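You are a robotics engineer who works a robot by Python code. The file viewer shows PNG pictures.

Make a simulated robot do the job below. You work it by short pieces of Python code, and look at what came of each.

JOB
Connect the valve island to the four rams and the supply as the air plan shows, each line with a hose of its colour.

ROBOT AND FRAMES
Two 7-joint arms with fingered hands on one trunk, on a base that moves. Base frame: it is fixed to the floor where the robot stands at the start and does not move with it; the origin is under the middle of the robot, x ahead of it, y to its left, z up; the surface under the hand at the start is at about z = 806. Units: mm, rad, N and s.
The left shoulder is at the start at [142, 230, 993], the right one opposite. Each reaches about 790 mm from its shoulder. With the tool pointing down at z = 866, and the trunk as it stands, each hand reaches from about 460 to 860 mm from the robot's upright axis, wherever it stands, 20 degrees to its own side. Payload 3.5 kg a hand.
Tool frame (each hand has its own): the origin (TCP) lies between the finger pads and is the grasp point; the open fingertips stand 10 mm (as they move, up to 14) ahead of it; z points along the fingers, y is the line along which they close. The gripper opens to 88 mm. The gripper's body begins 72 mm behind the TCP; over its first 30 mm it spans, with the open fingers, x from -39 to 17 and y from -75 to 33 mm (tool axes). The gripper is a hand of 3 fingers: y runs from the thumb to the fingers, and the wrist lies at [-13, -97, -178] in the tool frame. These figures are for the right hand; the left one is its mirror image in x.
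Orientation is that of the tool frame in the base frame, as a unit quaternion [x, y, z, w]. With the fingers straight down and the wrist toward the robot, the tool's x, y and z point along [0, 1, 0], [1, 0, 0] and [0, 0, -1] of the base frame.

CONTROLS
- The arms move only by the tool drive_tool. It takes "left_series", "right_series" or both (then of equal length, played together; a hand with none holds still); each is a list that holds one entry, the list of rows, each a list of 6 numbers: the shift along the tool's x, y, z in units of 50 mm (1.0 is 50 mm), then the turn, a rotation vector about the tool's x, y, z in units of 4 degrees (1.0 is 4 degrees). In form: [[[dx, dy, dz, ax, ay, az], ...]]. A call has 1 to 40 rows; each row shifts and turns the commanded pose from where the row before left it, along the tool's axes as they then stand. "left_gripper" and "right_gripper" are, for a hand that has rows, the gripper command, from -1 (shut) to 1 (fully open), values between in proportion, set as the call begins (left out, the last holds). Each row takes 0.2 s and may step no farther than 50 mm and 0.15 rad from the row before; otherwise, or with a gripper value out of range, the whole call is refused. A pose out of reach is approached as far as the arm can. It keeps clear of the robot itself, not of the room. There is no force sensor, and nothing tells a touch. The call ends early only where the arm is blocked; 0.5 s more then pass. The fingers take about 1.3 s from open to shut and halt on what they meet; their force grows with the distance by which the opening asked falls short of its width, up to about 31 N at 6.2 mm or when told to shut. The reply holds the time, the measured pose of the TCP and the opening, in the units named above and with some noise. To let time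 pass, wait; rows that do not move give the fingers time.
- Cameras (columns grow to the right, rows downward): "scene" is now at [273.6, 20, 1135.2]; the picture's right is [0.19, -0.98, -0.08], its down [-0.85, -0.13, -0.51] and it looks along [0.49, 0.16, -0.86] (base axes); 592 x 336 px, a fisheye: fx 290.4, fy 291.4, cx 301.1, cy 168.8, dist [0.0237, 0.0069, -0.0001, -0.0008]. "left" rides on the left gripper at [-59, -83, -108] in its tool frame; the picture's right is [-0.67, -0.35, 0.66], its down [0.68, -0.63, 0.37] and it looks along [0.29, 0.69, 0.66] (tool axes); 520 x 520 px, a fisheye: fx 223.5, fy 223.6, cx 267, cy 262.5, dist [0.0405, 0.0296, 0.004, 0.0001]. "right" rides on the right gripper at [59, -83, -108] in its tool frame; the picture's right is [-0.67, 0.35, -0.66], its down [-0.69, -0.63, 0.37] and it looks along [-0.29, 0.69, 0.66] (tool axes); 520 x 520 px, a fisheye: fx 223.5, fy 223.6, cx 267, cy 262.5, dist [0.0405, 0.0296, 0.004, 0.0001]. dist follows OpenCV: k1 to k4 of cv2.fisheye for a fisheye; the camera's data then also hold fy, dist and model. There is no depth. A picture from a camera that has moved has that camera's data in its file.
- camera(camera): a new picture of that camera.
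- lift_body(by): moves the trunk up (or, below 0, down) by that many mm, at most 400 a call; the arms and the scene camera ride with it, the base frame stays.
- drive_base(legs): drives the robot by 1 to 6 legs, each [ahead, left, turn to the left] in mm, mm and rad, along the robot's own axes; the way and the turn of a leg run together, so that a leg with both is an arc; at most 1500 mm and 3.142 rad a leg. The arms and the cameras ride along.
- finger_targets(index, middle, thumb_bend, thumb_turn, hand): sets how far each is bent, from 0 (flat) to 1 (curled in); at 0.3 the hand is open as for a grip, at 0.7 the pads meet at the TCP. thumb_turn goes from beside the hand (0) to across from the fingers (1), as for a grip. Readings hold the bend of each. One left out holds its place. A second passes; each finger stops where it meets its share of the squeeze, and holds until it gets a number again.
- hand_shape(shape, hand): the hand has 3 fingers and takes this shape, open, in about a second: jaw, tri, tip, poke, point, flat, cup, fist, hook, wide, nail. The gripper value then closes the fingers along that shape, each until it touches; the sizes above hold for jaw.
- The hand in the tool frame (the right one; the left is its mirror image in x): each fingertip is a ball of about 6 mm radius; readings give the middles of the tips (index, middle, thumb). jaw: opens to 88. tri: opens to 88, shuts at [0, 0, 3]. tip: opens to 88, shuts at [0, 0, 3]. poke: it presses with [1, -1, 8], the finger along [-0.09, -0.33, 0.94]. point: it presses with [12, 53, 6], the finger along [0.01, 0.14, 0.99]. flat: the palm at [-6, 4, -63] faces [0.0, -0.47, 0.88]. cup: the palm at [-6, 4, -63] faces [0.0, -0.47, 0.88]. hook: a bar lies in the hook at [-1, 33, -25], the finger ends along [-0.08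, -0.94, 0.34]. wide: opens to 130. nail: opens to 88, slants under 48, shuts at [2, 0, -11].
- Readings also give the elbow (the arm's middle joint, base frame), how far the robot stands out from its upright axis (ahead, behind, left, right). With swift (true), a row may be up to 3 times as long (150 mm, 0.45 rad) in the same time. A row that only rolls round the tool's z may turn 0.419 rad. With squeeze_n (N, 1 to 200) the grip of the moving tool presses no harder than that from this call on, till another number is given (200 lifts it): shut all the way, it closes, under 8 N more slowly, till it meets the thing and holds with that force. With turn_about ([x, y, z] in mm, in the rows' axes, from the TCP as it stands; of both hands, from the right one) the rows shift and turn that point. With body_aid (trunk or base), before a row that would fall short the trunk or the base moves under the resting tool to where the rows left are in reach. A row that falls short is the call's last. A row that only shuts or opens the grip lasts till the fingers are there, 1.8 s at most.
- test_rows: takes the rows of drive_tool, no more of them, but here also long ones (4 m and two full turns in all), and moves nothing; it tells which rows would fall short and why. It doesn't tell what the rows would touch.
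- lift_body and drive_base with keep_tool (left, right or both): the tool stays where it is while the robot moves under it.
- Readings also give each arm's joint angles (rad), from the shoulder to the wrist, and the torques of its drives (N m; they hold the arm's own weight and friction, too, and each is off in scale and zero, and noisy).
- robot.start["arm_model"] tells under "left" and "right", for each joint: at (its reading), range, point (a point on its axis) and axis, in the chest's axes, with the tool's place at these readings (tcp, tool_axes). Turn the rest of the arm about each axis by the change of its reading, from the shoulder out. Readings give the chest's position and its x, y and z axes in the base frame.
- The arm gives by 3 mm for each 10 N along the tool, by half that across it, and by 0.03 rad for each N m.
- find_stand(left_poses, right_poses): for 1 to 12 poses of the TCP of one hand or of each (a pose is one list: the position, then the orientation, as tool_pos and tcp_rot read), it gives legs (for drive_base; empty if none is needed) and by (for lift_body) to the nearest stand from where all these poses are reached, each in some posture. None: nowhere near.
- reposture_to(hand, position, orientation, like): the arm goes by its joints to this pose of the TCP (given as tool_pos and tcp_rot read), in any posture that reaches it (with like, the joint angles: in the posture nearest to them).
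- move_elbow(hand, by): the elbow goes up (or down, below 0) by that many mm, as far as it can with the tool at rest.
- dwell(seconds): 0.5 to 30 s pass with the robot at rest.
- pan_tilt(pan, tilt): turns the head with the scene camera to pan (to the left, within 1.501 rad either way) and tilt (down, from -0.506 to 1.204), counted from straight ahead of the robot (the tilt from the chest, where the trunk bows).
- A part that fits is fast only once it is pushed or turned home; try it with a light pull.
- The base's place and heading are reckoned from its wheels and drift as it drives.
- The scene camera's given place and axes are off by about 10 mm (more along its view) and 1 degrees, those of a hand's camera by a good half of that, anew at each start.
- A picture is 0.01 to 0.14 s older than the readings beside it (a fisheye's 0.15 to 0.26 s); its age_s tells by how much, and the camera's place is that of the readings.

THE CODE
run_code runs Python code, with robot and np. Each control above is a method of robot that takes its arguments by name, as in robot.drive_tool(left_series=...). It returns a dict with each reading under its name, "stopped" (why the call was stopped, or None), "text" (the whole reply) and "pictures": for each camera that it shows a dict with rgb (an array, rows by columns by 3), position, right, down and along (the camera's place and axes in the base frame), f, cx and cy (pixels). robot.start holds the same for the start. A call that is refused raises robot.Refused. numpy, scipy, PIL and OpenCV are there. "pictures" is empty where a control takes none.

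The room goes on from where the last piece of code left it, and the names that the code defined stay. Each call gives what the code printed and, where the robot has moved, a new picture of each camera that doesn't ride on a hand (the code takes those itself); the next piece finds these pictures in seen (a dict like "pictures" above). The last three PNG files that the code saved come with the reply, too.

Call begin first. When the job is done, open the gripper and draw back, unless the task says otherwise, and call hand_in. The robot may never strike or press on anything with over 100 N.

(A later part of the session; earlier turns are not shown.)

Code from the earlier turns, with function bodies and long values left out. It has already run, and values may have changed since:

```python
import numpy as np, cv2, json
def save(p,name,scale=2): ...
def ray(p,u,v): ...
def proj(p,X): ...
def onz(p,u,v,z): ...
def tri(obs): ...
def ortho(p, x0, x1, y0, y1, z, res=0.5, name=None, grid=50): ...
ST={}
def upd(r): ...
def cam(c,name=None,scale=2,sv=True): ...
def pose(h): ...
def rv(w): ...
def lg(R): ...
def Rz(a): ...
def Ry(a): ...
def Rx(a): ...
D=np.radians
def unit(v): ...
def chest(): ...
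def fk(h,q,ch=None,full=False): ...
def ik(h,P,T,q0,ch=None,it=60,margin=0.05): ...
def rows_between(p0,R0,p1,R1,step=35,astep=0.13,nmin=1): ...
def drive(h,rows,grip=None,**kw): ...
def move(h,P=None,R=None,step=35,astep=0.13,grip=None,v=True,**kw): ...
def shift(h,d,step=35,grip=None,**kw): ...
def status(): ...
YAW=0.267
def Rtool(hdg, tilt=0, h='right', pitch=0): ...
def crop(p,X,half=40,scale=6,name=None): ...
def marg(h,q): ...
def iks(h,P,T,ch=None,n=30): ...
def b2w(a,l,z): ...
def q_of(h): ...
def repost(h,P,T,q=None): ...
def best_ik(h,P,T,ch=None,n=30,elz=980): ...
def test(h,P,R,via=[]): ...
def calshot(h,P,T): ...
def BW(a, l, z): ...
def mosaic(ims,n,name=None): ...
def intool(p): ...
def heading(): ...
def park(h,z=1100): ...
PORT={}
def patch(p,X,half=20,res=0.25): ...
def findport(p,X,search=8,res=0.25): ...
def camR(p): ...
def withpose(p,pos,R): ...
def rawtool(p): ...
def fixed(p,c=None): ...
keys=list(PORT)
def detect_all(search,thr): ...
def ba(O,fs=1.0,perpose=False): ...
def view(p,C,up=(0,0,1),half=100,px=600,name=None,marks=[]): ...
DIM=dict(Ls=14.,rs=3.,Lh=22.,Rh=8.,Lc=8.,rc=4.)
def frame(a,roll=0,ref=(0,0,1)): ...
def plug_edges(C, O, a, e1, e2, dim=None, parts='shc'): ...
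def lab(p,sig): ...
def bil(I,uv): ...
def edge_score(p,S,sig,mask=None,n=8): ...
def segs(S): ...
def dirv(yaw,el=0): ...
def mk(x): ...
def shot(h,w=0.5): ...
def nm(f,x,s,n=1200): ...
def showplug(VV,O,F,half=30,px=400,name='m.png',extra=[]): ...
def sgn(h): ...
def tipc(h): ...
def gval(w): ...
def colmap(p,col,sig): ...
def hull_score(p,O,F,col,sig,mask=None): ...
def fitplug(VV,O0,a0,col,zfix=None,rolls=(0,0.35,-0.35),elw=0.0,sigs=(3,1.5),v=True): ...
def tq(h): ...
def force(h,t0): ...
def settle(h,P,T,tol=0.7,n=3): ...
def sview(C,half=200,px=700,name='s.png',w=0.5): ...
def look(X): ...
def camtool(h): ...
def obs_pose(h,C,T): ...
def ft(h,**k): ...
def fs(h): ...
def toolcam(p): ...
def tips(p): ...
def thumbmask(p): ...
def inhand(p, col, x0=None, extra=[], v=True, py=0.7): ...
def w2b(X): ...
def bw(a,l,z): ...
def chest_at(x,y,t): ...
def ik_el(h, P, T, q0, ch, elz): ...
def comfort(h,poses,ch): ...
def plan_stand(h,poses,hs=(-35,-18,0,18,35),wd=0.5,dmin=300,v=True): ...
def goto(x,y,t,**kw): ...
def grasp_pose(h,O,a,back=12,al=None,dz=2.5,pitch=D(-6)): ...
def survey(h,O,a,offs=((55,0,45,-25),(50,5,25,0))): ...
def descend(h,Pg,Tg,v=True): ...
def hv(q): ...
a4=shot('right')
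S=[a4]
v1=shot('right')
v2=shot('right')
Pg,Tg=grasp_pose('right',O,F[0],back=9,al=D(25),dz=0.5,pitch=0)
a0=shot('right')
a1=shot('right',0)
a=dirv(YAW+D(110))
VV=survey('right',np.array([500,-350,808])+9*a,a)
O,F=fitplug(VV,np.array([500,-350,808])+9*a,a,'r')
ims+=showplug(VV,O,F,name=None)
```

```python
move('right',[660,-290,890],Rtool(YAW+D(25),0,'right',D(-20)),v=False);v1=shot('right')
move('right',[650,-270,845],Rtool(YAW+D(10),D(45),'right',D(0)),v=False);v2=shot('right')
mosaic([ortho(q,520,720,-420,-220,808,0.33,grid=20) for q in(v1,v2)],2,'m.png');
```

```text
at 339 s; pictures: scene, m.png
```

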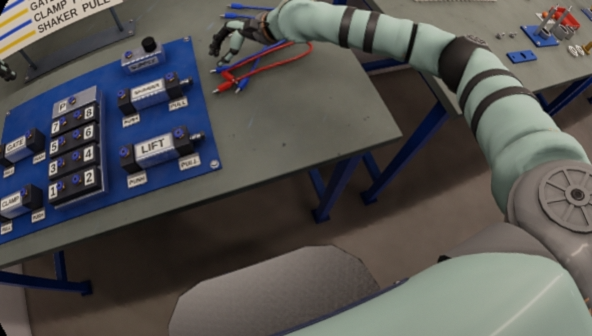

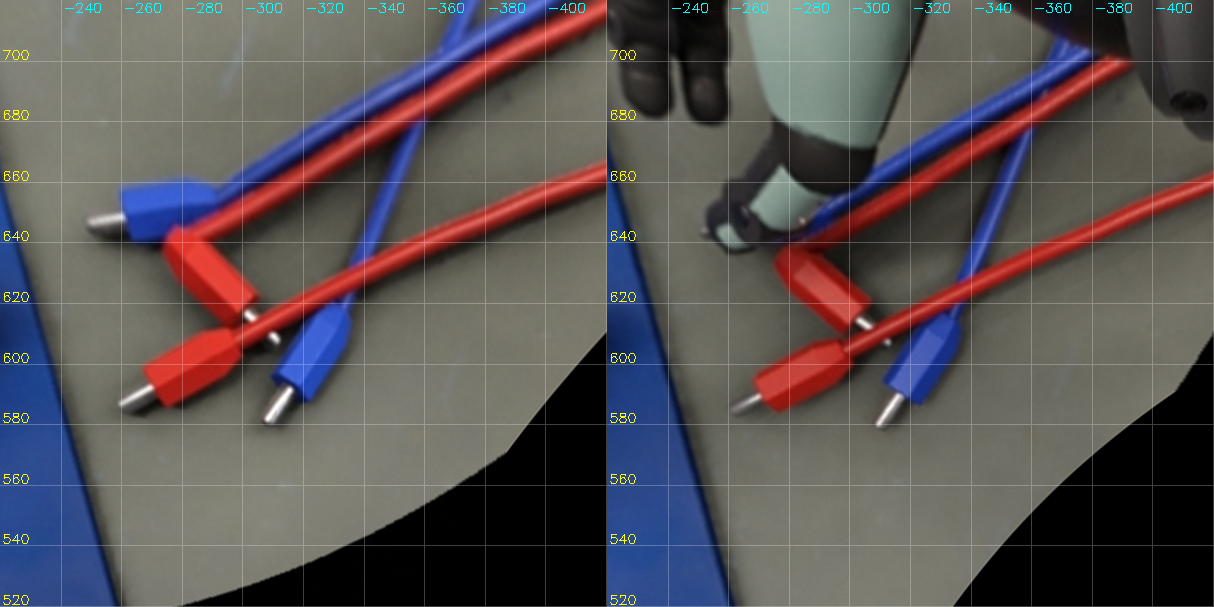

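```python
O,F=fitplug([v1,v2],[592,-272,808],dirv(D(118)),'r',zfix=809);ims=showplug([v1,v2],O,F,name=None)
def touchdown(h,Pg,Tg,defl=1.0,zmin=806,v=True):
    move(h,Pg+[0,0,12],Tg,step=10,v=False);move(h,Pg+[0,0,6],Tg,step=4,v=False)
    t0=tq(h);f0=np.array(ST[h+'_fingertips']);zc=pose(h)[0][2]
    while zc>zmin:
        e=(Pg-pose(h)[0])*[0.5,0.5,0];shift(h,e+[0,0,-1.5]);zc-=1.5
        f=np.array(ST[h+'_fingertips']);up=((f-f0)@pose(h)[1].T)[:,2]
        if v:print('zc %.1f'%zc,pose(h)[0]-Pg*[1,1,0],'F',force(h,t0),'up',up)
        if up.max()>defl or pose(h)[0][2]-zc>3.5:break
TIPC=np.array([0,0,2.5])
Pg,Tg=grasp_pose('right',O,F[0],back=11,al=D(30),dz=0,pitch=0);Pg[2]=811
move('right',Pg+[0,0,30],Tg,v=False,grip=-0.5);fs('right')
touchdown('right',Pg,Tg,defl=1.5,zmin=807)
a0=shot('right')
mosaic(ims+[hv(a0)],3,'m.png');
```

```text
fit [ 591.5 -273.5  808.1] yaw 112.2 el -17.6 roll 5 score 26.8
right w 21.8 [0.6, 0.6, 0.6, 1.0] [[4.7, 17.0, 3.6], [-8.3, 16.6, 2.8], [0.5, -18.6, 3.0]]
zc 817.2 [  0.8   0.7 819. ] F [-0.7  0.  -1.6] up [0. 0. 0.]
zc 815.7 [  0.3   0.9 818.8] F [-1.5 -1.1 -2.3] up [ 0.  -0.8  0. ]
zc 814.2 [  0.3   0.6 818.7] F [-0.   0.1 -7.6] up [0. 0. 0.]
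at 345 s; pictures: scene, m.png
```

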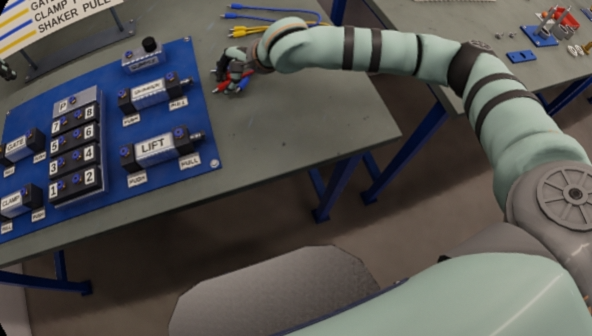

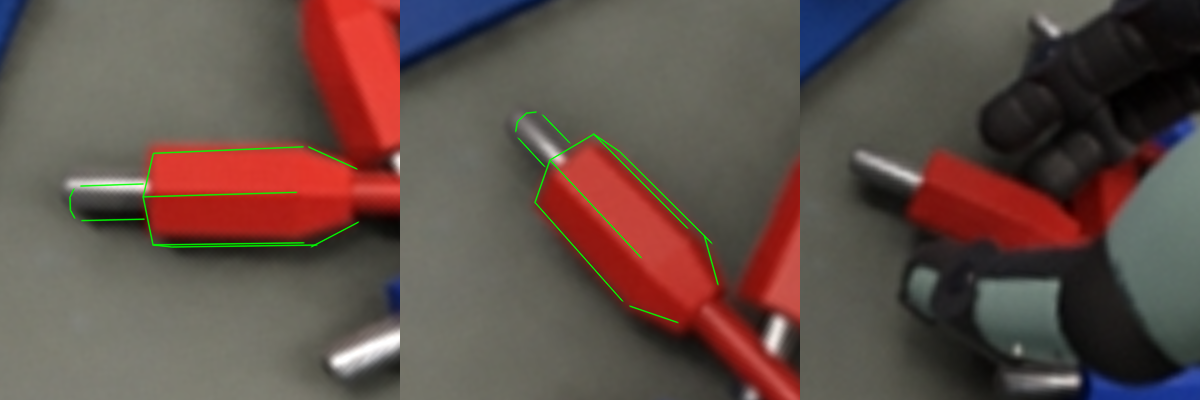

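```python
shift('right',[0,0,30],step=15)
Pt=np.array([535,-310,815.])
move('right',Pt+[0,0,30],Tg,v=False)
touchdown('right',Pt,Tg,defl=2,zmin=803);fs('right')
shift('right',[0,0,40],step=15)
q=shot('right')
for k in('LL','SL','SS','LS'):
    r=findport(q,PORT[k],6)
    if r:print(k,r[1],r[2]-PORT[k])
```

```text
zc 818.0 [  1.3  -0.4 819.1] F [ 0.1  1.1 -0.4] up [0. 0. 0.]
zc 816.5 [ -0.6   1.  817.3] F [-0.1  0.4 -0.4] up [0. 0. 0.]
zc 815.0 [ -1.   -0.2 816.3] F [ 0.4  1.3 -0.5] up [0. 0. 0.]
zc 813.5 [  0.7   0.1 814.6] F [-0.3  0.4 -1.1] up [0. 0. 0.]
zc 812.0 [  0.6   0.3 814.1] F [-1.7 -1.6 -2.9] up [0. 0. 0.]
zc 810.5 [  0.6   0.1 814.1] F [-1.   0.6 -6.9] up [0. 0. 0.]
right w 22.8 [0.6, 0.61, 0.6, 1.0] [[4.7, 17.0, 3.6], [-8.8, 17.4, 2.9], [0.5, -18.6, 3.0]]
LL 62.42204284667969 [-1.7  0.7  0. ]
SL 28.50043487548828 [-1.1  2.3  0. ]
SS 9.32673454284668 [-1.   1.9  0. ]
LS 26.21535873413086 [-1.7  1.2  0. ]
at 355 s; pictures: scene
```

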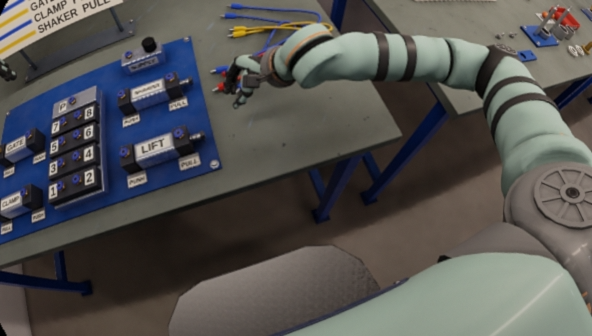

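```python
ZT=801.5
move('right',[720,-480,900],Rtool(YAW+D(10),0,'right',D(-25)),v=False);v1=shot('right')
move('right',[770,-450,880],Rtool(YAW+D(10),D(35),'right',D(-15)),v=False);v2=shot('right')
mosaic([ortho(q,560,900,-600,-240,ZT+3,0.5,grid=20) for q in(v1,v2)],2,'m.png');status()
```

```text
clock 362.2; robot x, y, heading [51.0, -392.4, 0.268]; chest position [77.0, -382.9, 1117.2]; trunk travel left (down, up) [-197.0, 258.0]; stands out [728.0, 249.0, 587.0, 509.0]; 
left [396.5, -27.3, 1080.9] [0.717, 0.697, -0.003, 0.001] w 80.8 q [1.435, 1.772, -0.812, 2.297, 2.028, -1.396, 1.121] el [61.3, 147.4, 1213.7]
right [772.2, -451.6, 880.0] [0.473, 0.821, 0.263, -0.183] w 22.7 q [1.093, 1.04, -0.967, 1.162, 2.318, -0.579, -0.105] el [448.3, -738.6, 1047.6]
at 362 s; pictures: scene, m.png
```

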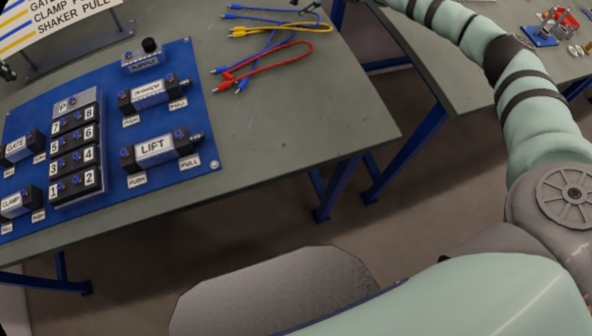

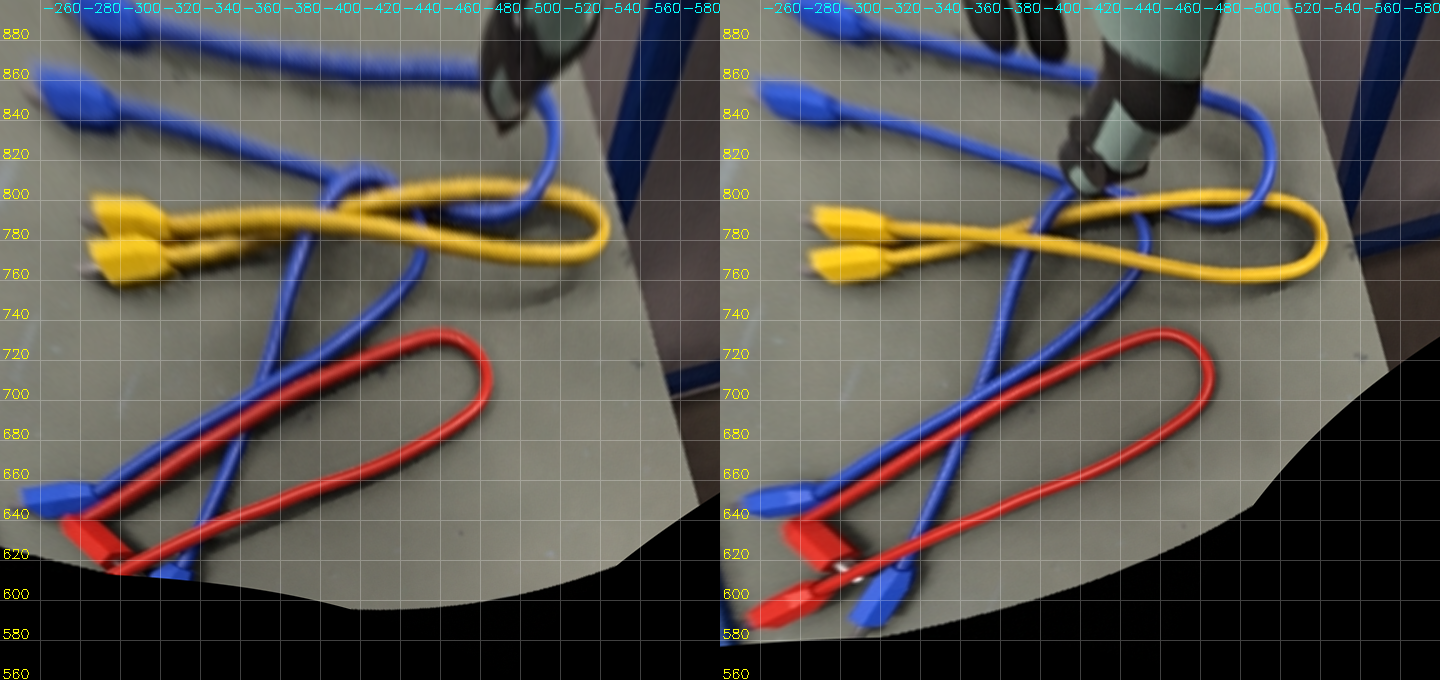

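```python
upd(robot.hand_shape(shape='nail',hand='right'))
Ta=Rtool(D(85),0);Pa=np.array([709,-483,ZT])-Ta@[2,0,0]
print(test('right',Pa,Ta,[(Pa+[0,0,60],Ta)])['text'])
move('right',Pa+[0,0,60],Ta,grip=-0.58,v=False);fs('right')
move('right',Pa+[0,0,20],Ta);q=shot('right')
def touchdown(h,Pg,Tg,zmin,v=True,lag=3.2):
    move(h,Pg+[0,0,8],Tg,step=10,v=False);move(h,Pg+[0,0,4],Tg,step=4,v=False)
    t0=tq(h);zc=pose(h)[0][2]
    while zc>zmin:
        e=(Pg-pose(h)[0])*[0.5,0.5,0];shift(h,e+[0,0,-1.5]);zc-=1.5
        if v:print('zc %.1f'%zc,pose(h)[0]-Pg*[1,1,0],'F',force(h,t0))
        if pose(h)[0][2]-zc>lag:break
P,T=pose('right');tp=[P+T@t for t in tips(q)];print(tp)
mk_=[np.r_[t[:2],ZT+3] for t in(tp[0],tp[2])]
view(q,[709,-483,ZT+3],half=50,px=600,marks=mk_,name='m.png');status()
```

```text
every row is in reach
right fingertips at the last pose, as now bent (base frame): [[713.0, -435.0, 800.0], [716.0, -486.0, 838.0], [705.0, -532.0, 801.0]]
right w 20.1 [0.71, 0.93, 0.5, 1.0] [[1.8, 16.1, -11.4], [-6.8, -3.6, -38.4], [1.1, -15.3, -12.3]]
right at [ 711.6 -482.5  824.5] err [0.6 0.7 3. ] ang 0.4
[array([ 711.4, -466.2,  835.8]), array([ 718.4, -486.5,  862.9]), array([ 708.5, -498.2,  837. ])]
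clock 368.8; robot x, y, heading [51.0, -392.4, 0.268]; chest position [77.1, -382.9, 1117.2]; trunk travel left (down, up) [-197.0, 258.0]; stands out [646.0, 249.0, 587.0, 489.0]; 
left [396.5, -27.3, 1080.9] [0.717, 0.697, -0.003, 0.001] w 80.8 q [1.435, 1.772, -0.812, 2.297, 2.028, -1.396, 1.121] el [61.3, 147.4, 1213.7]
right [711.7, -482.4, 824.5] [0.045, 0.999, -0.002, -0.003] w 20.1 q [1.143, 0.956, -0.935, 1.087, 2.246, -1.285, -0.705] el [465.6, -713.5, 1042.5]
at 369 s; pictures: scene, m.png
```

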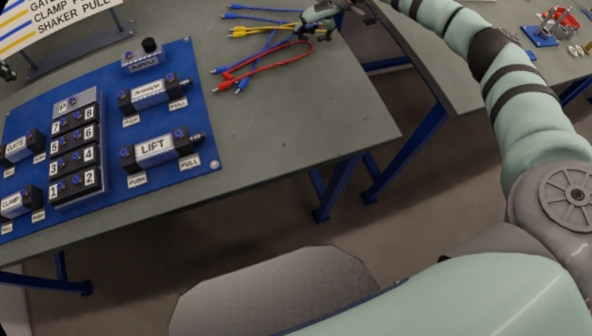

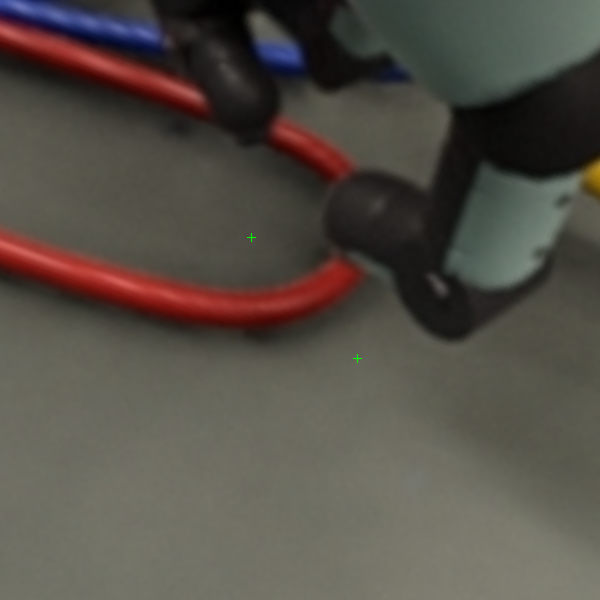

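```python
touchdown('right',Pa+[0,0,-2],Ta,790)
shift('right',[0,0,2])
a0=shot('right')
drive('right',[[0]*6],-1,squeeze_n=8);fs('right');a1=shot('right',0)
shift('right',[0,0,32],step=8);fs('right');a2=shot('right')
def hv(q,half=35,px=400):return view(toolcam(q),[0,0,0],up=(sgn(q['cam'])*0.77,0,-0.64),half=half,px=px)
mosaic([hv(q,45) for q in(a0,a1,a2)],3,'m.png');
```

```text
zc 800.9 [ -0.1   1.4 800.8] F [ 1.1  0.2 -0.5]
zc 799.4 [ -0.2  -0.3 800.5] F [ 1.5  0.8 -1.4]
zc 797.9 [  0.5   0.5 798.1] F [ 0.6  0.  -0.4]
zc 796.4 [  1.   -0.8 797.3] F [ 1.5  0.3 -1.1]
zc 794.9 [ -0.6  -0.8 795.8] F [-0.1 -0.9  0.3]
zc 793.4 [ -0.9   0.9 794.4] F [ 0.2  0.6 -2.9]
zc 791.9 [ -0.7   1.3 794.4] F [-0.5 -0.6 -5.6]
zc 790.4 [ -0.7   1.4 795.6] F [ 0.7 -0.5 -7.1]
right w 8.4 [0.74, 0.93, 0.5, 1.0] [[4.0, 7.6, -10.7], [-6.8, -3.6, -38.4], [2.8, -10.9, -11.1]]
right w 0.0 [0.75, 0.97, 0.52, 1.0] [[4.5, 4.5, -9.8], [-7.5, -3.2, -45.0], [2.0, -8.4, -9.4]]
at 380 s; pictures: scene, m.png
```

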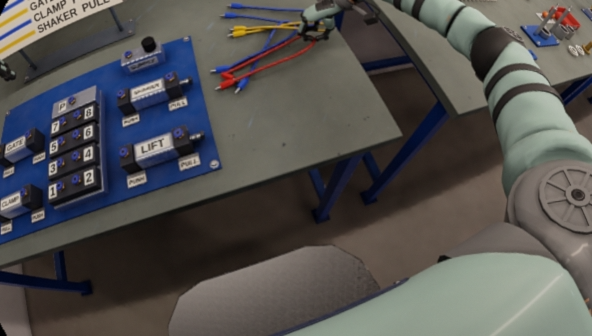

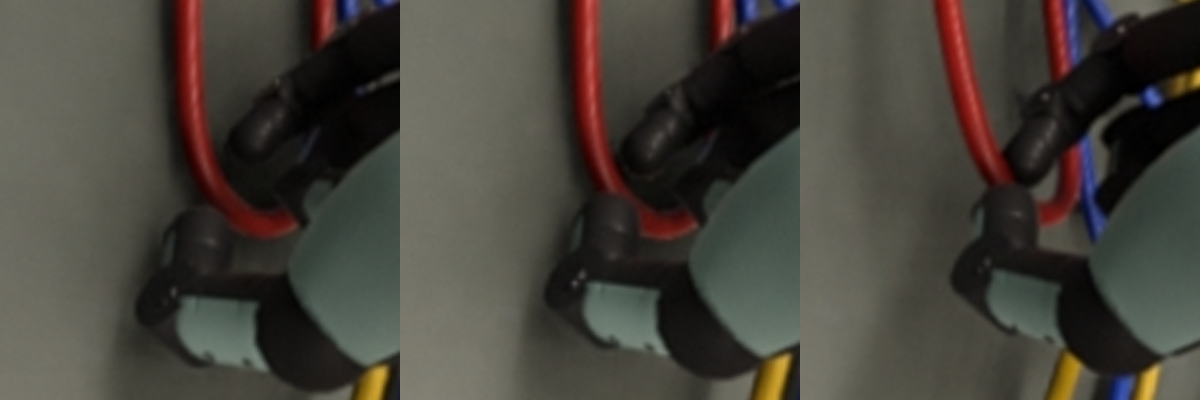

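```python
look([640,-350,900])
move('right',[690,-450,920],Ta,step=20,v=False);b0=shot('right',0);fs('right')
move('right',[650,-380,1010],Rtool(D(75),0),step=20,v=False);b1=shot('right',0);fs('right')
move('right',[610,-310,1090],Rtool(D(60),0),step=20,v=False);b2=shot('right');fs('right')
s=fixed(cam('scene'))
mosaic([hv(q,45) for q in(b0,b1,b2)],3,'m.png');view(s,[610,-310,950],half=200,px=700,name='s.png');
```

```text
right w 0.0 [0.75, 1.0, 0.52, 1.0] [[4.5, 4.5, -9.8], [-7.6, -1.3, -49.3], [2.0, -8.4, -9.4]]
right w 0.0 [0.75, 1.0, 0.52, 1.0] [[4.5, 4.5, -9.8], [-7.6, -1.3, -49.3], [2.0, -8.4, -9.4]]
right w 0.0 [0.75, 1.0, 0.52, 1.0] [[4.5, 4.5, -9.8], [-7.6, -1.3, -49.3], [2.0, -8.4, -9.4]]
at 389 s; pictures: scene, m.png, s.png
```

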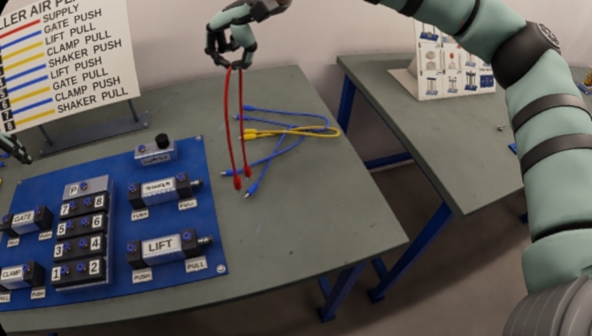

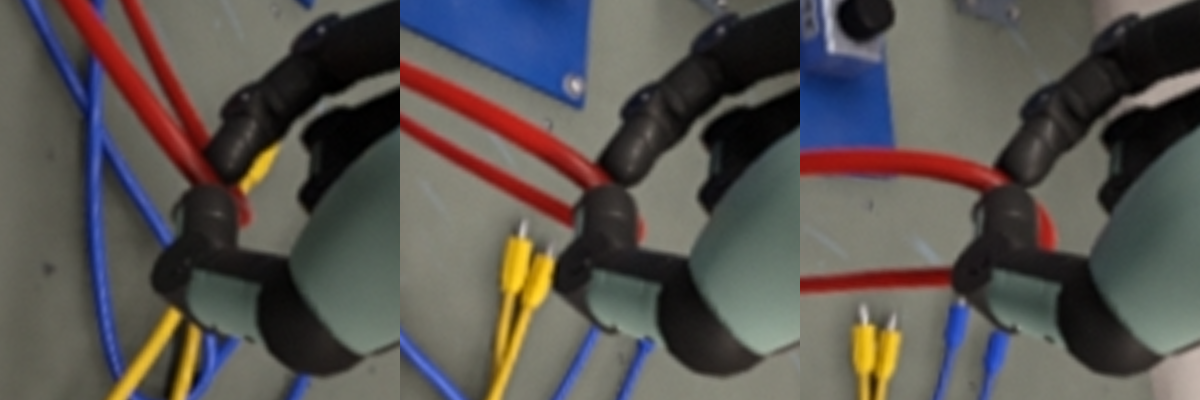

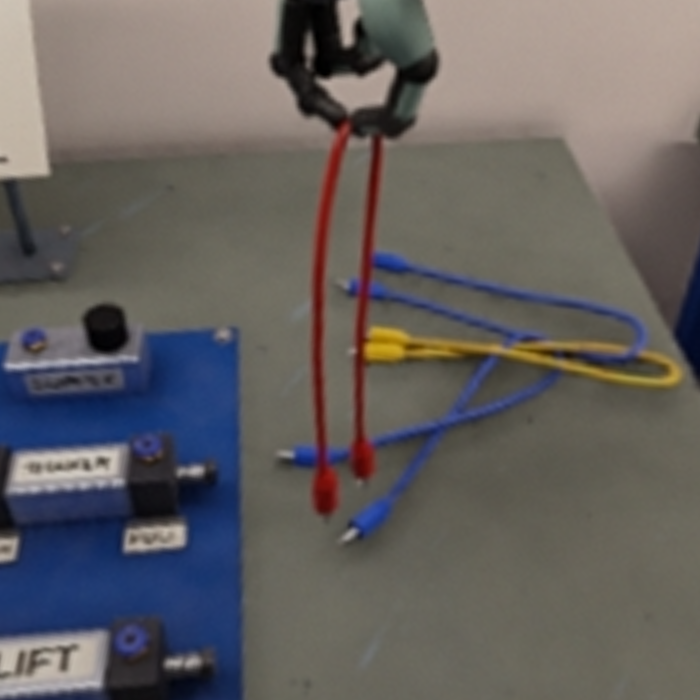

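```python
Ti=Rtool(YAW-D(75),D(-35),'left')
st=plan_stand('left',[(PORT['SUP']+[0,0,15],Ti),(PORT['P']+[0,0,15],Ti)],hs=(-18,0,18),wd=0.3)
move('right',[610,-310,1210],Rtool(YAW+D(70),0),step=20,v=False)
b=bw(-405,-190,0);goto(b[0],b[1],YAW)
X=bw(190,-120,0)
move('right',[X[0],X[1],1210],Rtool(YAW+D(85),0),step=15,astep=0.06)
look([X[0],X[1],1000]);fs('right')
s1=shot('scene',1);s2=shot('scene',0.5);s3=shot('scene',0.5)
mosaic([view(s,[X[0],X[1],1000],half=120,px=500) for s in(s1,s2,s3)],3,'s.png');status()
```

```text
0.07 0.07 [-425.3 -315.7] hd 0 [[1.4, 0.8, -1.2, 1.2, 1.6, -0.7, -0.7], [1.1, 1.3, -1.1, 1.6, 1.8, -0.6, -0.9]]
0.18 0.11 [-433.2 -219.8] hd -18 [[1.2, 1.1, -1.1, 1.5, 1.2, -0.7, -0.1], [0.5, 1.5, -0.5, 1.9, 1.3, -0.7, -0.4]]
base [34.3, -260.6, 0.269] want [37.42, -265.84, 0.27]
right at [ 596.2  -63.1 1211.8] err [  3.3 -21.8   1.8] ang 2.3
right w 0.0 [0.75, 1.0, 0.52, 1.0] [[4.5, 4.5, -9.8], [-7.6, -1.3, -49.3], [3.3, -9.7, -9.7]]
clock 400.4; robot x, y, heading [34.3, -260.8, 0.269]; chest position [62.2, -254.5, 1120.5]; trunk travel left (down, up) [-198.0, 257.0]; stands out [642.0, 260.0, 588.0, 304.0]; 
left [382.6, 100.8, 1080.8] [0.718, 0.696, -0.002, 0.002] w 80.8 q [1.405, 1.765, -0.785, 2.297, 2.023, -1.401, 1.126] el [48.4, 275.7, 1214.7]
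right [594.9, -62.2, 1211.1] [-0.07, 0.998, -0.001, 0.0] w 0.0 q [2.154, 0.253, -0.614, 0.26, 2.262, -2.044, -0.129] el [409.6, -312.5, 1265.6]
at 400 s; pictures: scene, s.png
```

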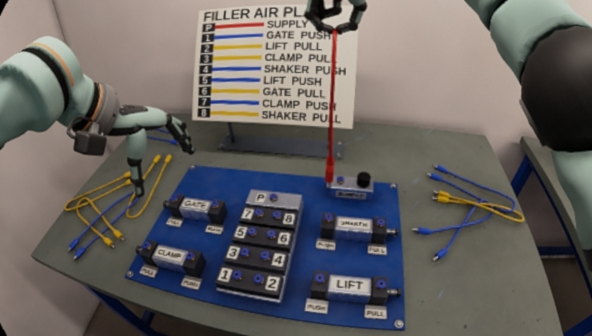

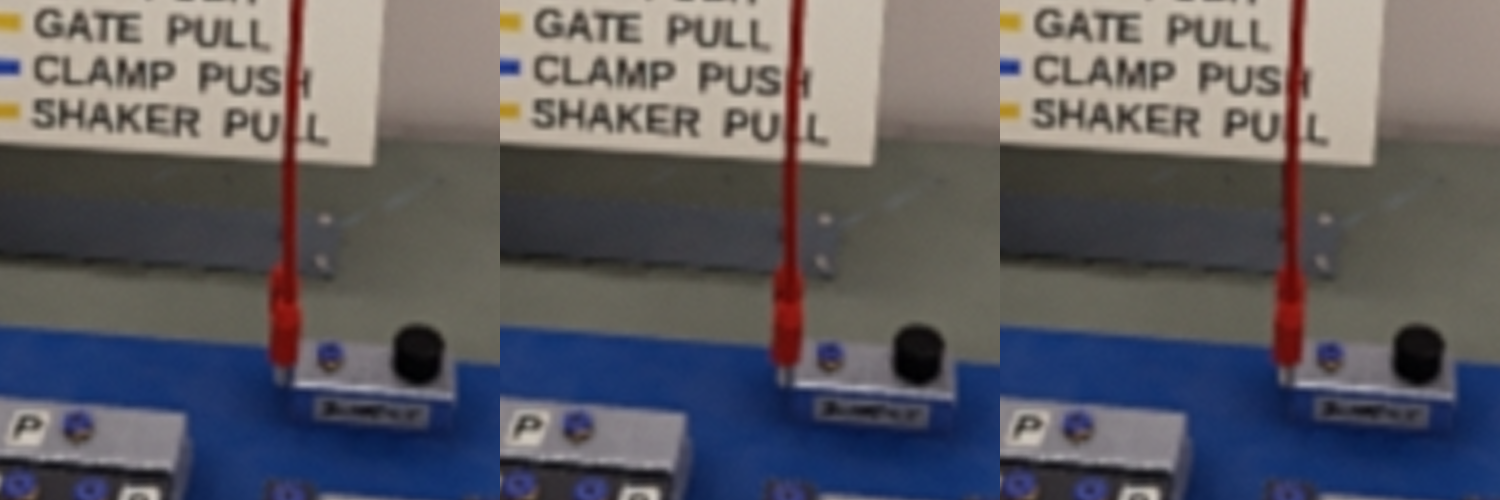

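```python
X=bw(215,-135,0);Th=Rtool(YAW+D(70),0,'right',D(-40))
move('right',[X[0]-20,X[1]-10,1185],Th,step=12,astep=0.07)
move('right',[X[0],X[1],1175],Th,step=12,astep=0.07);fs('right')
upd(robot.hand_shape(shape='tip',hand='left'))
P,T=pose('right');Rg=P+T@[2,0,-10]+[0,0,-245]+20*dirv(YAW+D(160))
def side(h,T):return unit(sgn(h)*T[:,0]*[1,1,0])   # horizontal, toward the camera side
Ph=Rg+side('left',Ti)*60+[0,0,25]
print(test('left',Ph,Ti,[(Ph+side('left',Ti)*40+[0,0,70],Ti)])['text'])
move('left',Ph+side('left',Ti)*40+[0,0,70],Ti,grip=-0.3)
move('left',Ph,Ti)
l1=shot('left',1);s1=fixed(cam('scene'));status()
mosaic([view(l1,Rg,half=70,px=600,marks=[Rg]),view(s1,Rg,half=70,px=600,marks=[Rg])],2,'m.png');
```

```text
right at [ 598.3  -61.  1182.8] err [-2.6 -1.8 -2.2] ang 0.4
right at [ 621.3  -48.2 1175.8] err [0.4 1.  0.8] ang 0.5
right w 0.0 [0.75, 1.0, 0.52, 1.0] [[4.5, 4.5, -9.8], [-7.6, -1.3, -49.3], [3.3, -9.7, -9.7]]
every row is in reach
left fingertips at the last pose, as now bent (base frame): [[572.0, -124.0, 960.0], [533.0, -89.0, 999.0], [523.0, -40.0, 962.0]]
left at [ 513.4 -103.  1034. ] err [ 0.9 -0.   0.6] ang 0.2
left at [546.2 -82.5 961.7] err [-0.9  0.3 -1.7] ang 0.2
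clock 411.7; robot x, y, heading [34.3, -260.8, 0.269]; chest position [61.7, -255.7, 1120.0]; trunk travel left (down, up) [-198.0, 257.0]; stands out [640.0, 260.0, 447.0, 352.0]; 
left [546.3, -82.6, 961.9] [0.921, 0.248, 0.29, -0.078] w 29.8 q [1.342, 0.859, -1.005, 2.019, 1.213, -1.293, 0.333] el [266.5, 194.9, 1079.2]
right [621.7, -49.3, 1174.6] [0.041, 0.94, 0.339, 0.011] w 0.0 q [1.473, 0.483, -0.403, 1.278, 1.855, -1.164, -0.082] el [477.0, -430.3, 1088.8]
at 412 s; pictures: scene, m.png
```

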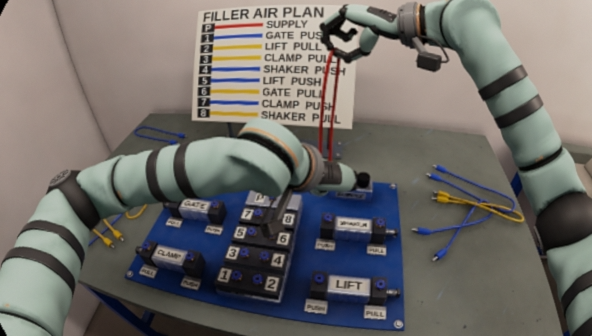

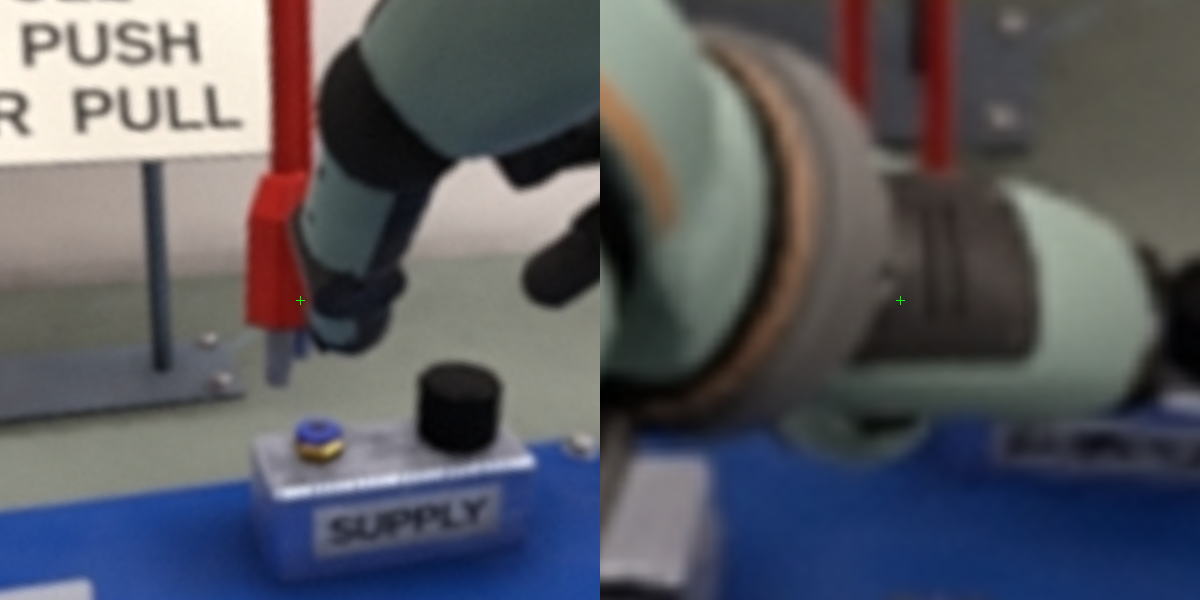

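```python
def handmask(p):
    q=toolcam(p);m=thumbmask(p);tp=tips(p)
    for t in tp[:2]:
        if t[2]<-25:continue
        for d,r in(((0,0,0),7),((0,5,-7),8),((0,9,-15),9),((0,12,-25),9)):
            X=t+np.array(d);uv=proj(q,X)
            if t[1]>14:cv2.circle(m,(int(round(uv[0])),int(round(uv[1]))),int(r*228/np.linalg.norm(X-q['position'])),0,-1)
    return m
def fit3(VV,O0,a0,col,sigs=(3,1.5),aw=0.3,rolls=(0,0.35,-0.35),v=True,pw=0):
    a0=unit(a0);ref=np.array([1.,0,0]) if abs(a0[0])<0.8 else np.array([0,1.,0]);_,u1,u2=frame(a0,0,ref);best=None;O0=np.array(O0,float)
    def un(x):
        a=unit(a0+u1*x[3]/15+u2*x[4]/15);return x[:3]+8*(a-a0),frame(a,x[5]/8,ref)
    def mkf(sig,we):
        def f(x):
            O,F=un(x);s=0
            for p in VV:
                m=p.get('mask');s+=hull_score(p,O,F,col,sig,m)
                if we:s+=0.7*edge_score(p,plug_edges(p['position'],O,*F,parts='h'),sig,m)+0.4*edge_score(p,plug_edges(p['position'],O,*F,parts='s'),sig,m)
            return -s/len(VV)+(aw if we else 3*aw+0.3)*(x[3]**2+x[4]**2)*0.3+pw*np.sum((O-O0)**2)
        return f
    x=np.r_[O0,0,0,0]
    for sig in sigs:x=nm(mkf(sig,0),x,1.3*sig,250)
    f=mkf(0.7,1)
    for roll in rolls:
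        y=x.copy();y[5]=roll*8;y=nm(f,y,0.8,300)
        if best is None or f(y)<best[0]:best=(f(y),y)
    O,F=un(best[1])
    if v:print('fit3',O,'a',np.round(F[0],2).tolist(),'score %.1f'%-best[0])
    return O,F
yv=unit(Ti[:,1]*[1,1,0]);sv=side('left',Ti)
VV=[]
for d,rot in((50*yv+10*sv,0),(60*yv-30*sv,-30),(30*yv+40*sv,30)):
    move('left',Ph+d,Rz(D(rot))@Ti,v=False);q=shot('left');q['mask']=handmask(q);VV.append(q)
mosaic([view(q,Rg,half=70,px=560,marks=[Rg]) for q in VV],3,'m.png');
```

```text
at 417 s; pictures: scene, m.png
```

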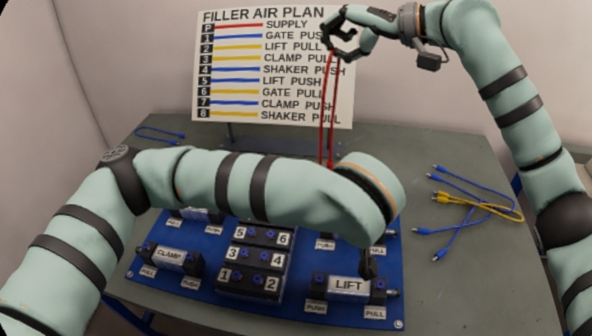

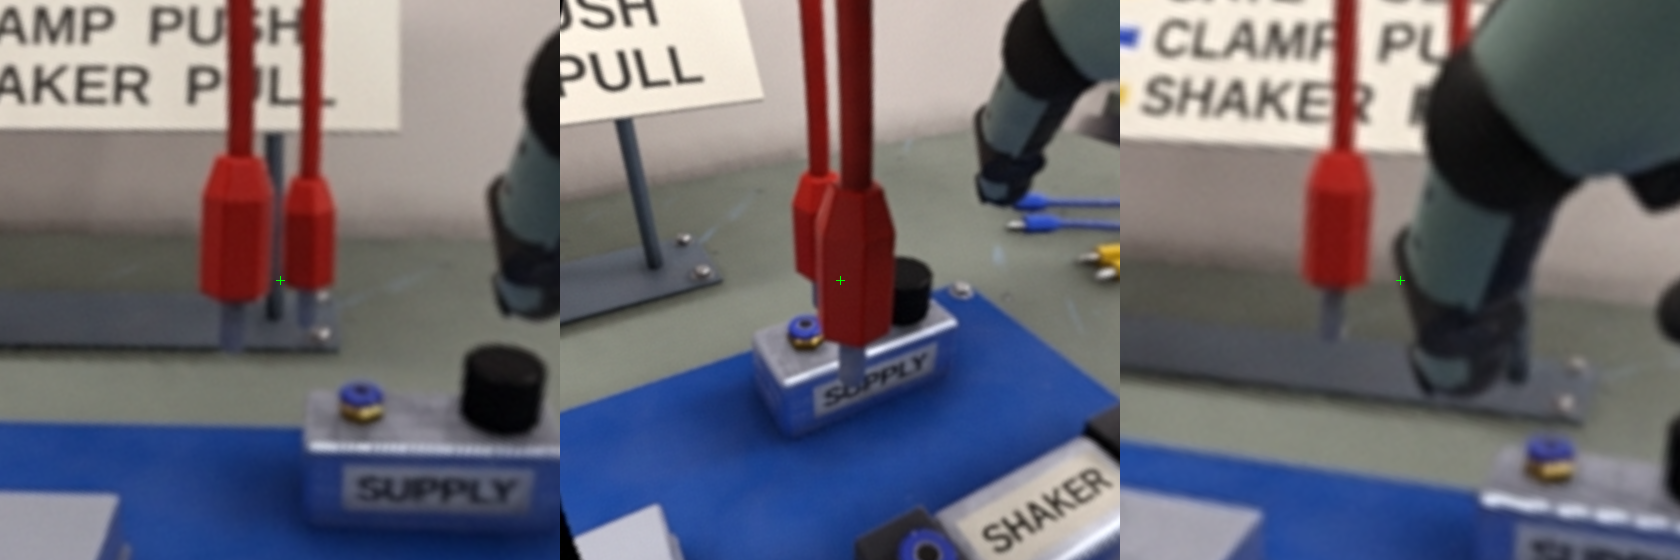

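```python
LV={}
def views(VV,C,half=70,px=560,marks=[],name='m.png',n=None):
    ims=[];LV.clear();LV['px']=px;LV['n']=n or len(VV)
    for i,q in enumerate(VV):
        ims.append(view(q,C,half=half,px=px,marks=marks));LV[i]=(q,view.fr)
    if name:mosaic(ims,LV['n'],name)
    return ims
def click(*pts):
    obs=[];px=LV['px']
    for u,v in pts:
        i=int(u//px)+LV['n']*int(v//px);q,fr=LV[i];obs.append((q,*fr(u%px,v%px)))
    X,e=tri(obs);print('click',X,np.linalg.norm(e,axis=1));return X
views(VV,Rg,name=None)
O0=click((233,297),(855,338),(1335,285))
O,F=fit3(VV,O0,[0,0,-1],'r');showplug(VV,O,F);
```

```text
click [572.9 -50.1 943. ] [1.5 3.8 1. ]
fit3 [573.8 -49.8 944.1] a [-0.11, 0.01, -0.99] score 20.7
at 417 s; pictures: m.png
```

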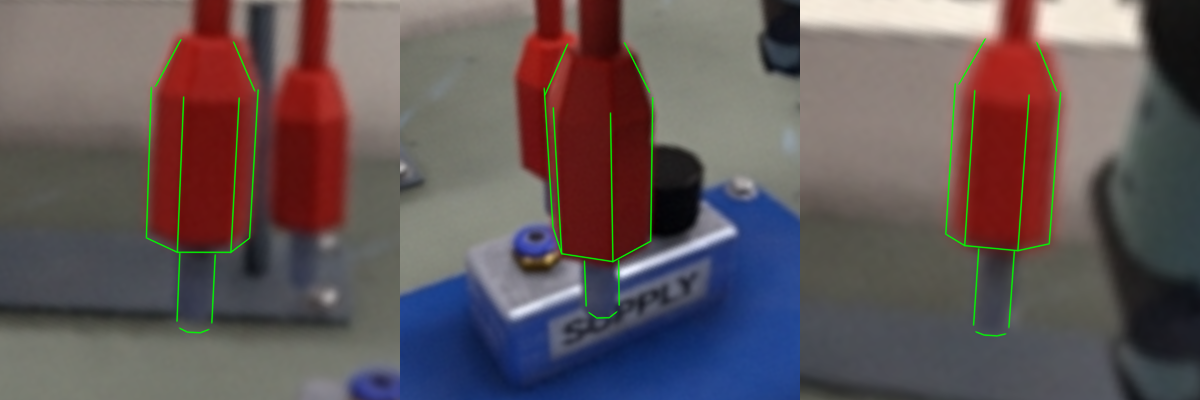

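```python
DIM.update(Lh=21.5,Lc=8.5)
TIPC=np.array([1.0,0,2.5])
def air_pose(h,O,a,hd,pitch=D(55),back=13):
    # hd: heading of tool y
    a=unit(a);y=dirv(hd);y=unit(y-(y@a)*a);s=sgn(h)
    at=np.array([s*np.cos(pitch),0,np.sin(pitch)]);yt=np.array([0,1.,0])
    T=np.stack([a,y,np.cross(a,y)],1)@np.stack([at,yt,np.cross(at,yt)],1).T
    return O-back*a-T@tipc(h),T
Pg,Tg=air_pose('left',O,F[0],YAW-D(75))
sv=side('left',Tg)
move('left',Pg+45*sv+[0,0,5],Tg,v=False);move('left',Pg+20*sv,Tg,step=12,v=False);move('left',Pg,Tg,step=8);settle('left',Pg,Tg)
a0=shot('left');fs('left')
view(a0,O,half=35,px=500,marks=segs(plug_edges(a0['position'],O,*F)),name='m.png');
```

```text
left at [574.1 -50.6 958.7] err [-0.9 -0.4 -1. ] ang 0.2
left w 29.9 [0.56, 0.93, 0.57, 1.0] [[-0.1, 21.5, 2.9], [7.4, -2.1, -39.5], [0.9, -21.1, 2.9]]
at 423 s; pictures: scene, m.png
```

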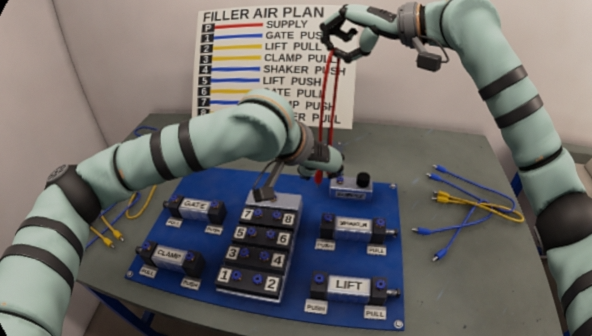

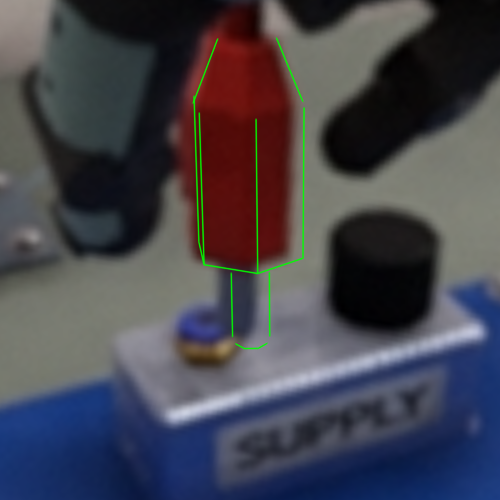

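```python
drive('left',[[0]*6],-1);fs('left')
S=[shot('left'),shot('left',3)];fs('left')
H=[inhand(q,'r',[13,0,0,D(55)*15,0,0]) for q in S]
mosaic([k['im'] for k in H]+[hv(S[-1])],3,'m.png');
def reloc(p,ks=None,search=6,thr=8,v=True):
    out={}
    for k in ks or keys:
        r=findport(p,PORT[k],search)
        if r and r[1]>thr:out[k]=r
    if v:print({k:(round(r[1]),np.round(r[2]-PORT[k],1)[:2].tolist()) for k,r in out.items()})
    return out
for q in VV+S:reloc(q,thr=3)
```

```text
left w 0.1 [0.81, 0.95, 0.81, 1.0] [[-5.7, -20.1, -9.6], [8.1, -2.4, -43.1], [4.0, 10.6, -6.4]]
left w 1.1 [0.81, 0.95, 0.92, 1.0] [[-6.4, -21.1, -11.2], [7.6, 2.8, -43.5], [0.5, 16.0, -8.1]]
inhand along 17.2 up -2.0 y -0.0 pitch 63.3 yaw -3.6 roll -50 score 8.0 tip [-14.4  -5.3  20.2] w 0.1
inhand along 18.0 up -9.0 y -0.3 pitch 49.4 yaw 0.6 roll -21 score 11.8 tip [-17.   -2.5  20.5] w 1.1
{'8': (59, [-0.2, 2.0]), 'P': (36, [-0.2, 1.5]), 'SS': (54, [-0.1, 1.6]), 'SL': (37, [1.0, 1.1]), 'LL': (58, [0.3, 1.4])}
{'SS': (60, [-1.6, 2.5]), 'SL': (28, [-1.5, 2.9]), 'LL': (39, [-0.1, 3.8]), 'SUP': (22, [-2.1, 2.9])}
{'4': (59, [-1.0, 1.5]), '5': (20, [-1.0, 1.0]), '6': (37, [-1.0, 1.4]), '7': (8, [-0.8, 1.0]), '8': (16, [-1.0, 1.0]), 'P': (11, [-0.2, 1.0]), 'GS': (9, [-0.5, 2.9]), 'SS': (39, [-1.3, 1.2]), 'SL': (39, [-0.8, 1.6]), 'LS': (66, [-0.7, 1.6]), 'LL': (71, [-0.7, 1.9])}
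{'6': (71, [-1.1, 1.5]), '7': (71, [-1.2, 1.3]), '8': (66, [-1.2, 1.3]), 'P': (55, [-1.6, 1.0]), 'SS': (45, [-1.5, 1.6]), 'SL': (17, [-1.4, 2.0]), 'LS': (66, [-0.7, 1.6]), 'LL': (40, [-0.4, 2.5])}
{'6': (66, [-1.1, 1.6]), '7': (66, [-1.2, 1.4]), '8': (62, [-1.2, 1.4]), 'P': (51, [-1.6, 1.1]), 'SS': (42, [-1.6, 1.7]), 'SL': (16, [-1.4, 2.1]), 'LS': (62, [-0.7, 1.7]), 'LL': (38, [-0.4, 2.8])}
at 429 s; pictures: scene, m.png
```

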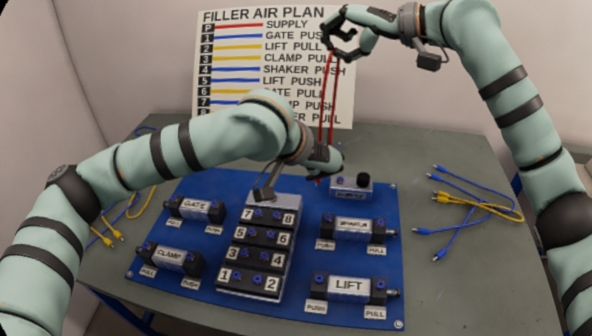

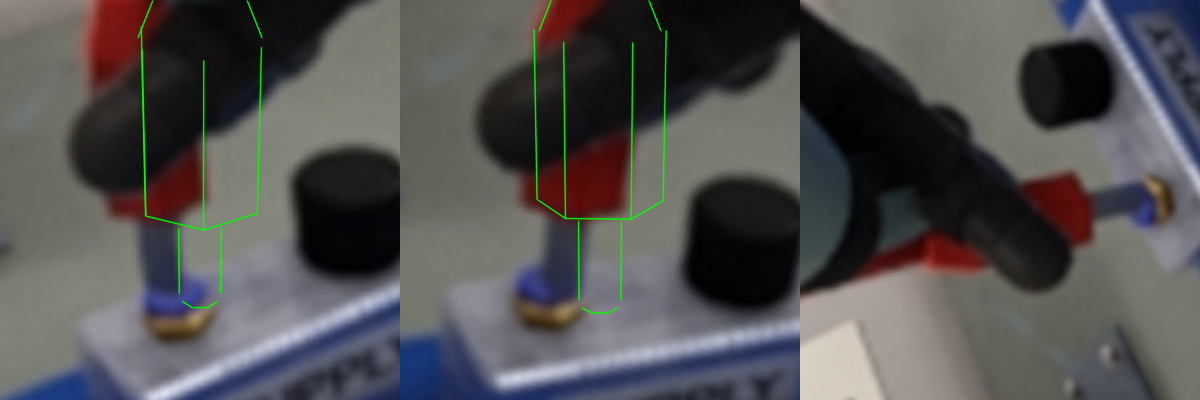

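```python
drive('left',[[0]*6],-0.2);move('left',Pg+55*sv+[0,0,10],Tg,step=12,v=False)
upd(robot.hand_shape(shape='tri',hand='left'));drive('left',[[0]*6],-0.3);fs('left');fs('right')
def airlook(h,O,hd,specs=((60,55,15,15),(25,55,15,-20)),pitch=D(55)):
    VV=[]
    for ds,dy,dz,rot in specs:
        P,T=air_pose(h,O,[0,0,-1],hd-sgn(h)*D(rot),pitch)
        move(h,P+ds*side(h,T)+dy*unit(T[:,1]*[1,1,0])+[0,0,dz],T,v=False,step=30);q=shot(h);q['mask']=handmask(q);VV.append(q)
    return VV
VV=airlook('left',O,YAW-D(75))
O,F=fit3(VV,O,F[0],'r');showplug(VV,O,F);
```

```text
left w 31.0 [0.56, 0.56, 0.55, 1.0] [[-6.8, 21.4, 3.7], [6.4, 20.8, 4.4], [-0.3, -21.3, 2.2]]
right w 0.0 [0.75, 1.0, 0.52, 1.0] [[4.5, 4.5, -9.8], [-7.6, -1.3, -49.3], [2.6, -9.4, -10.3]]
fit3 [575.5 -49.2 944.3] a [-0.1, 0.02, -1.0] score 35.3
at 437 s; pictures: scene, m.png
```

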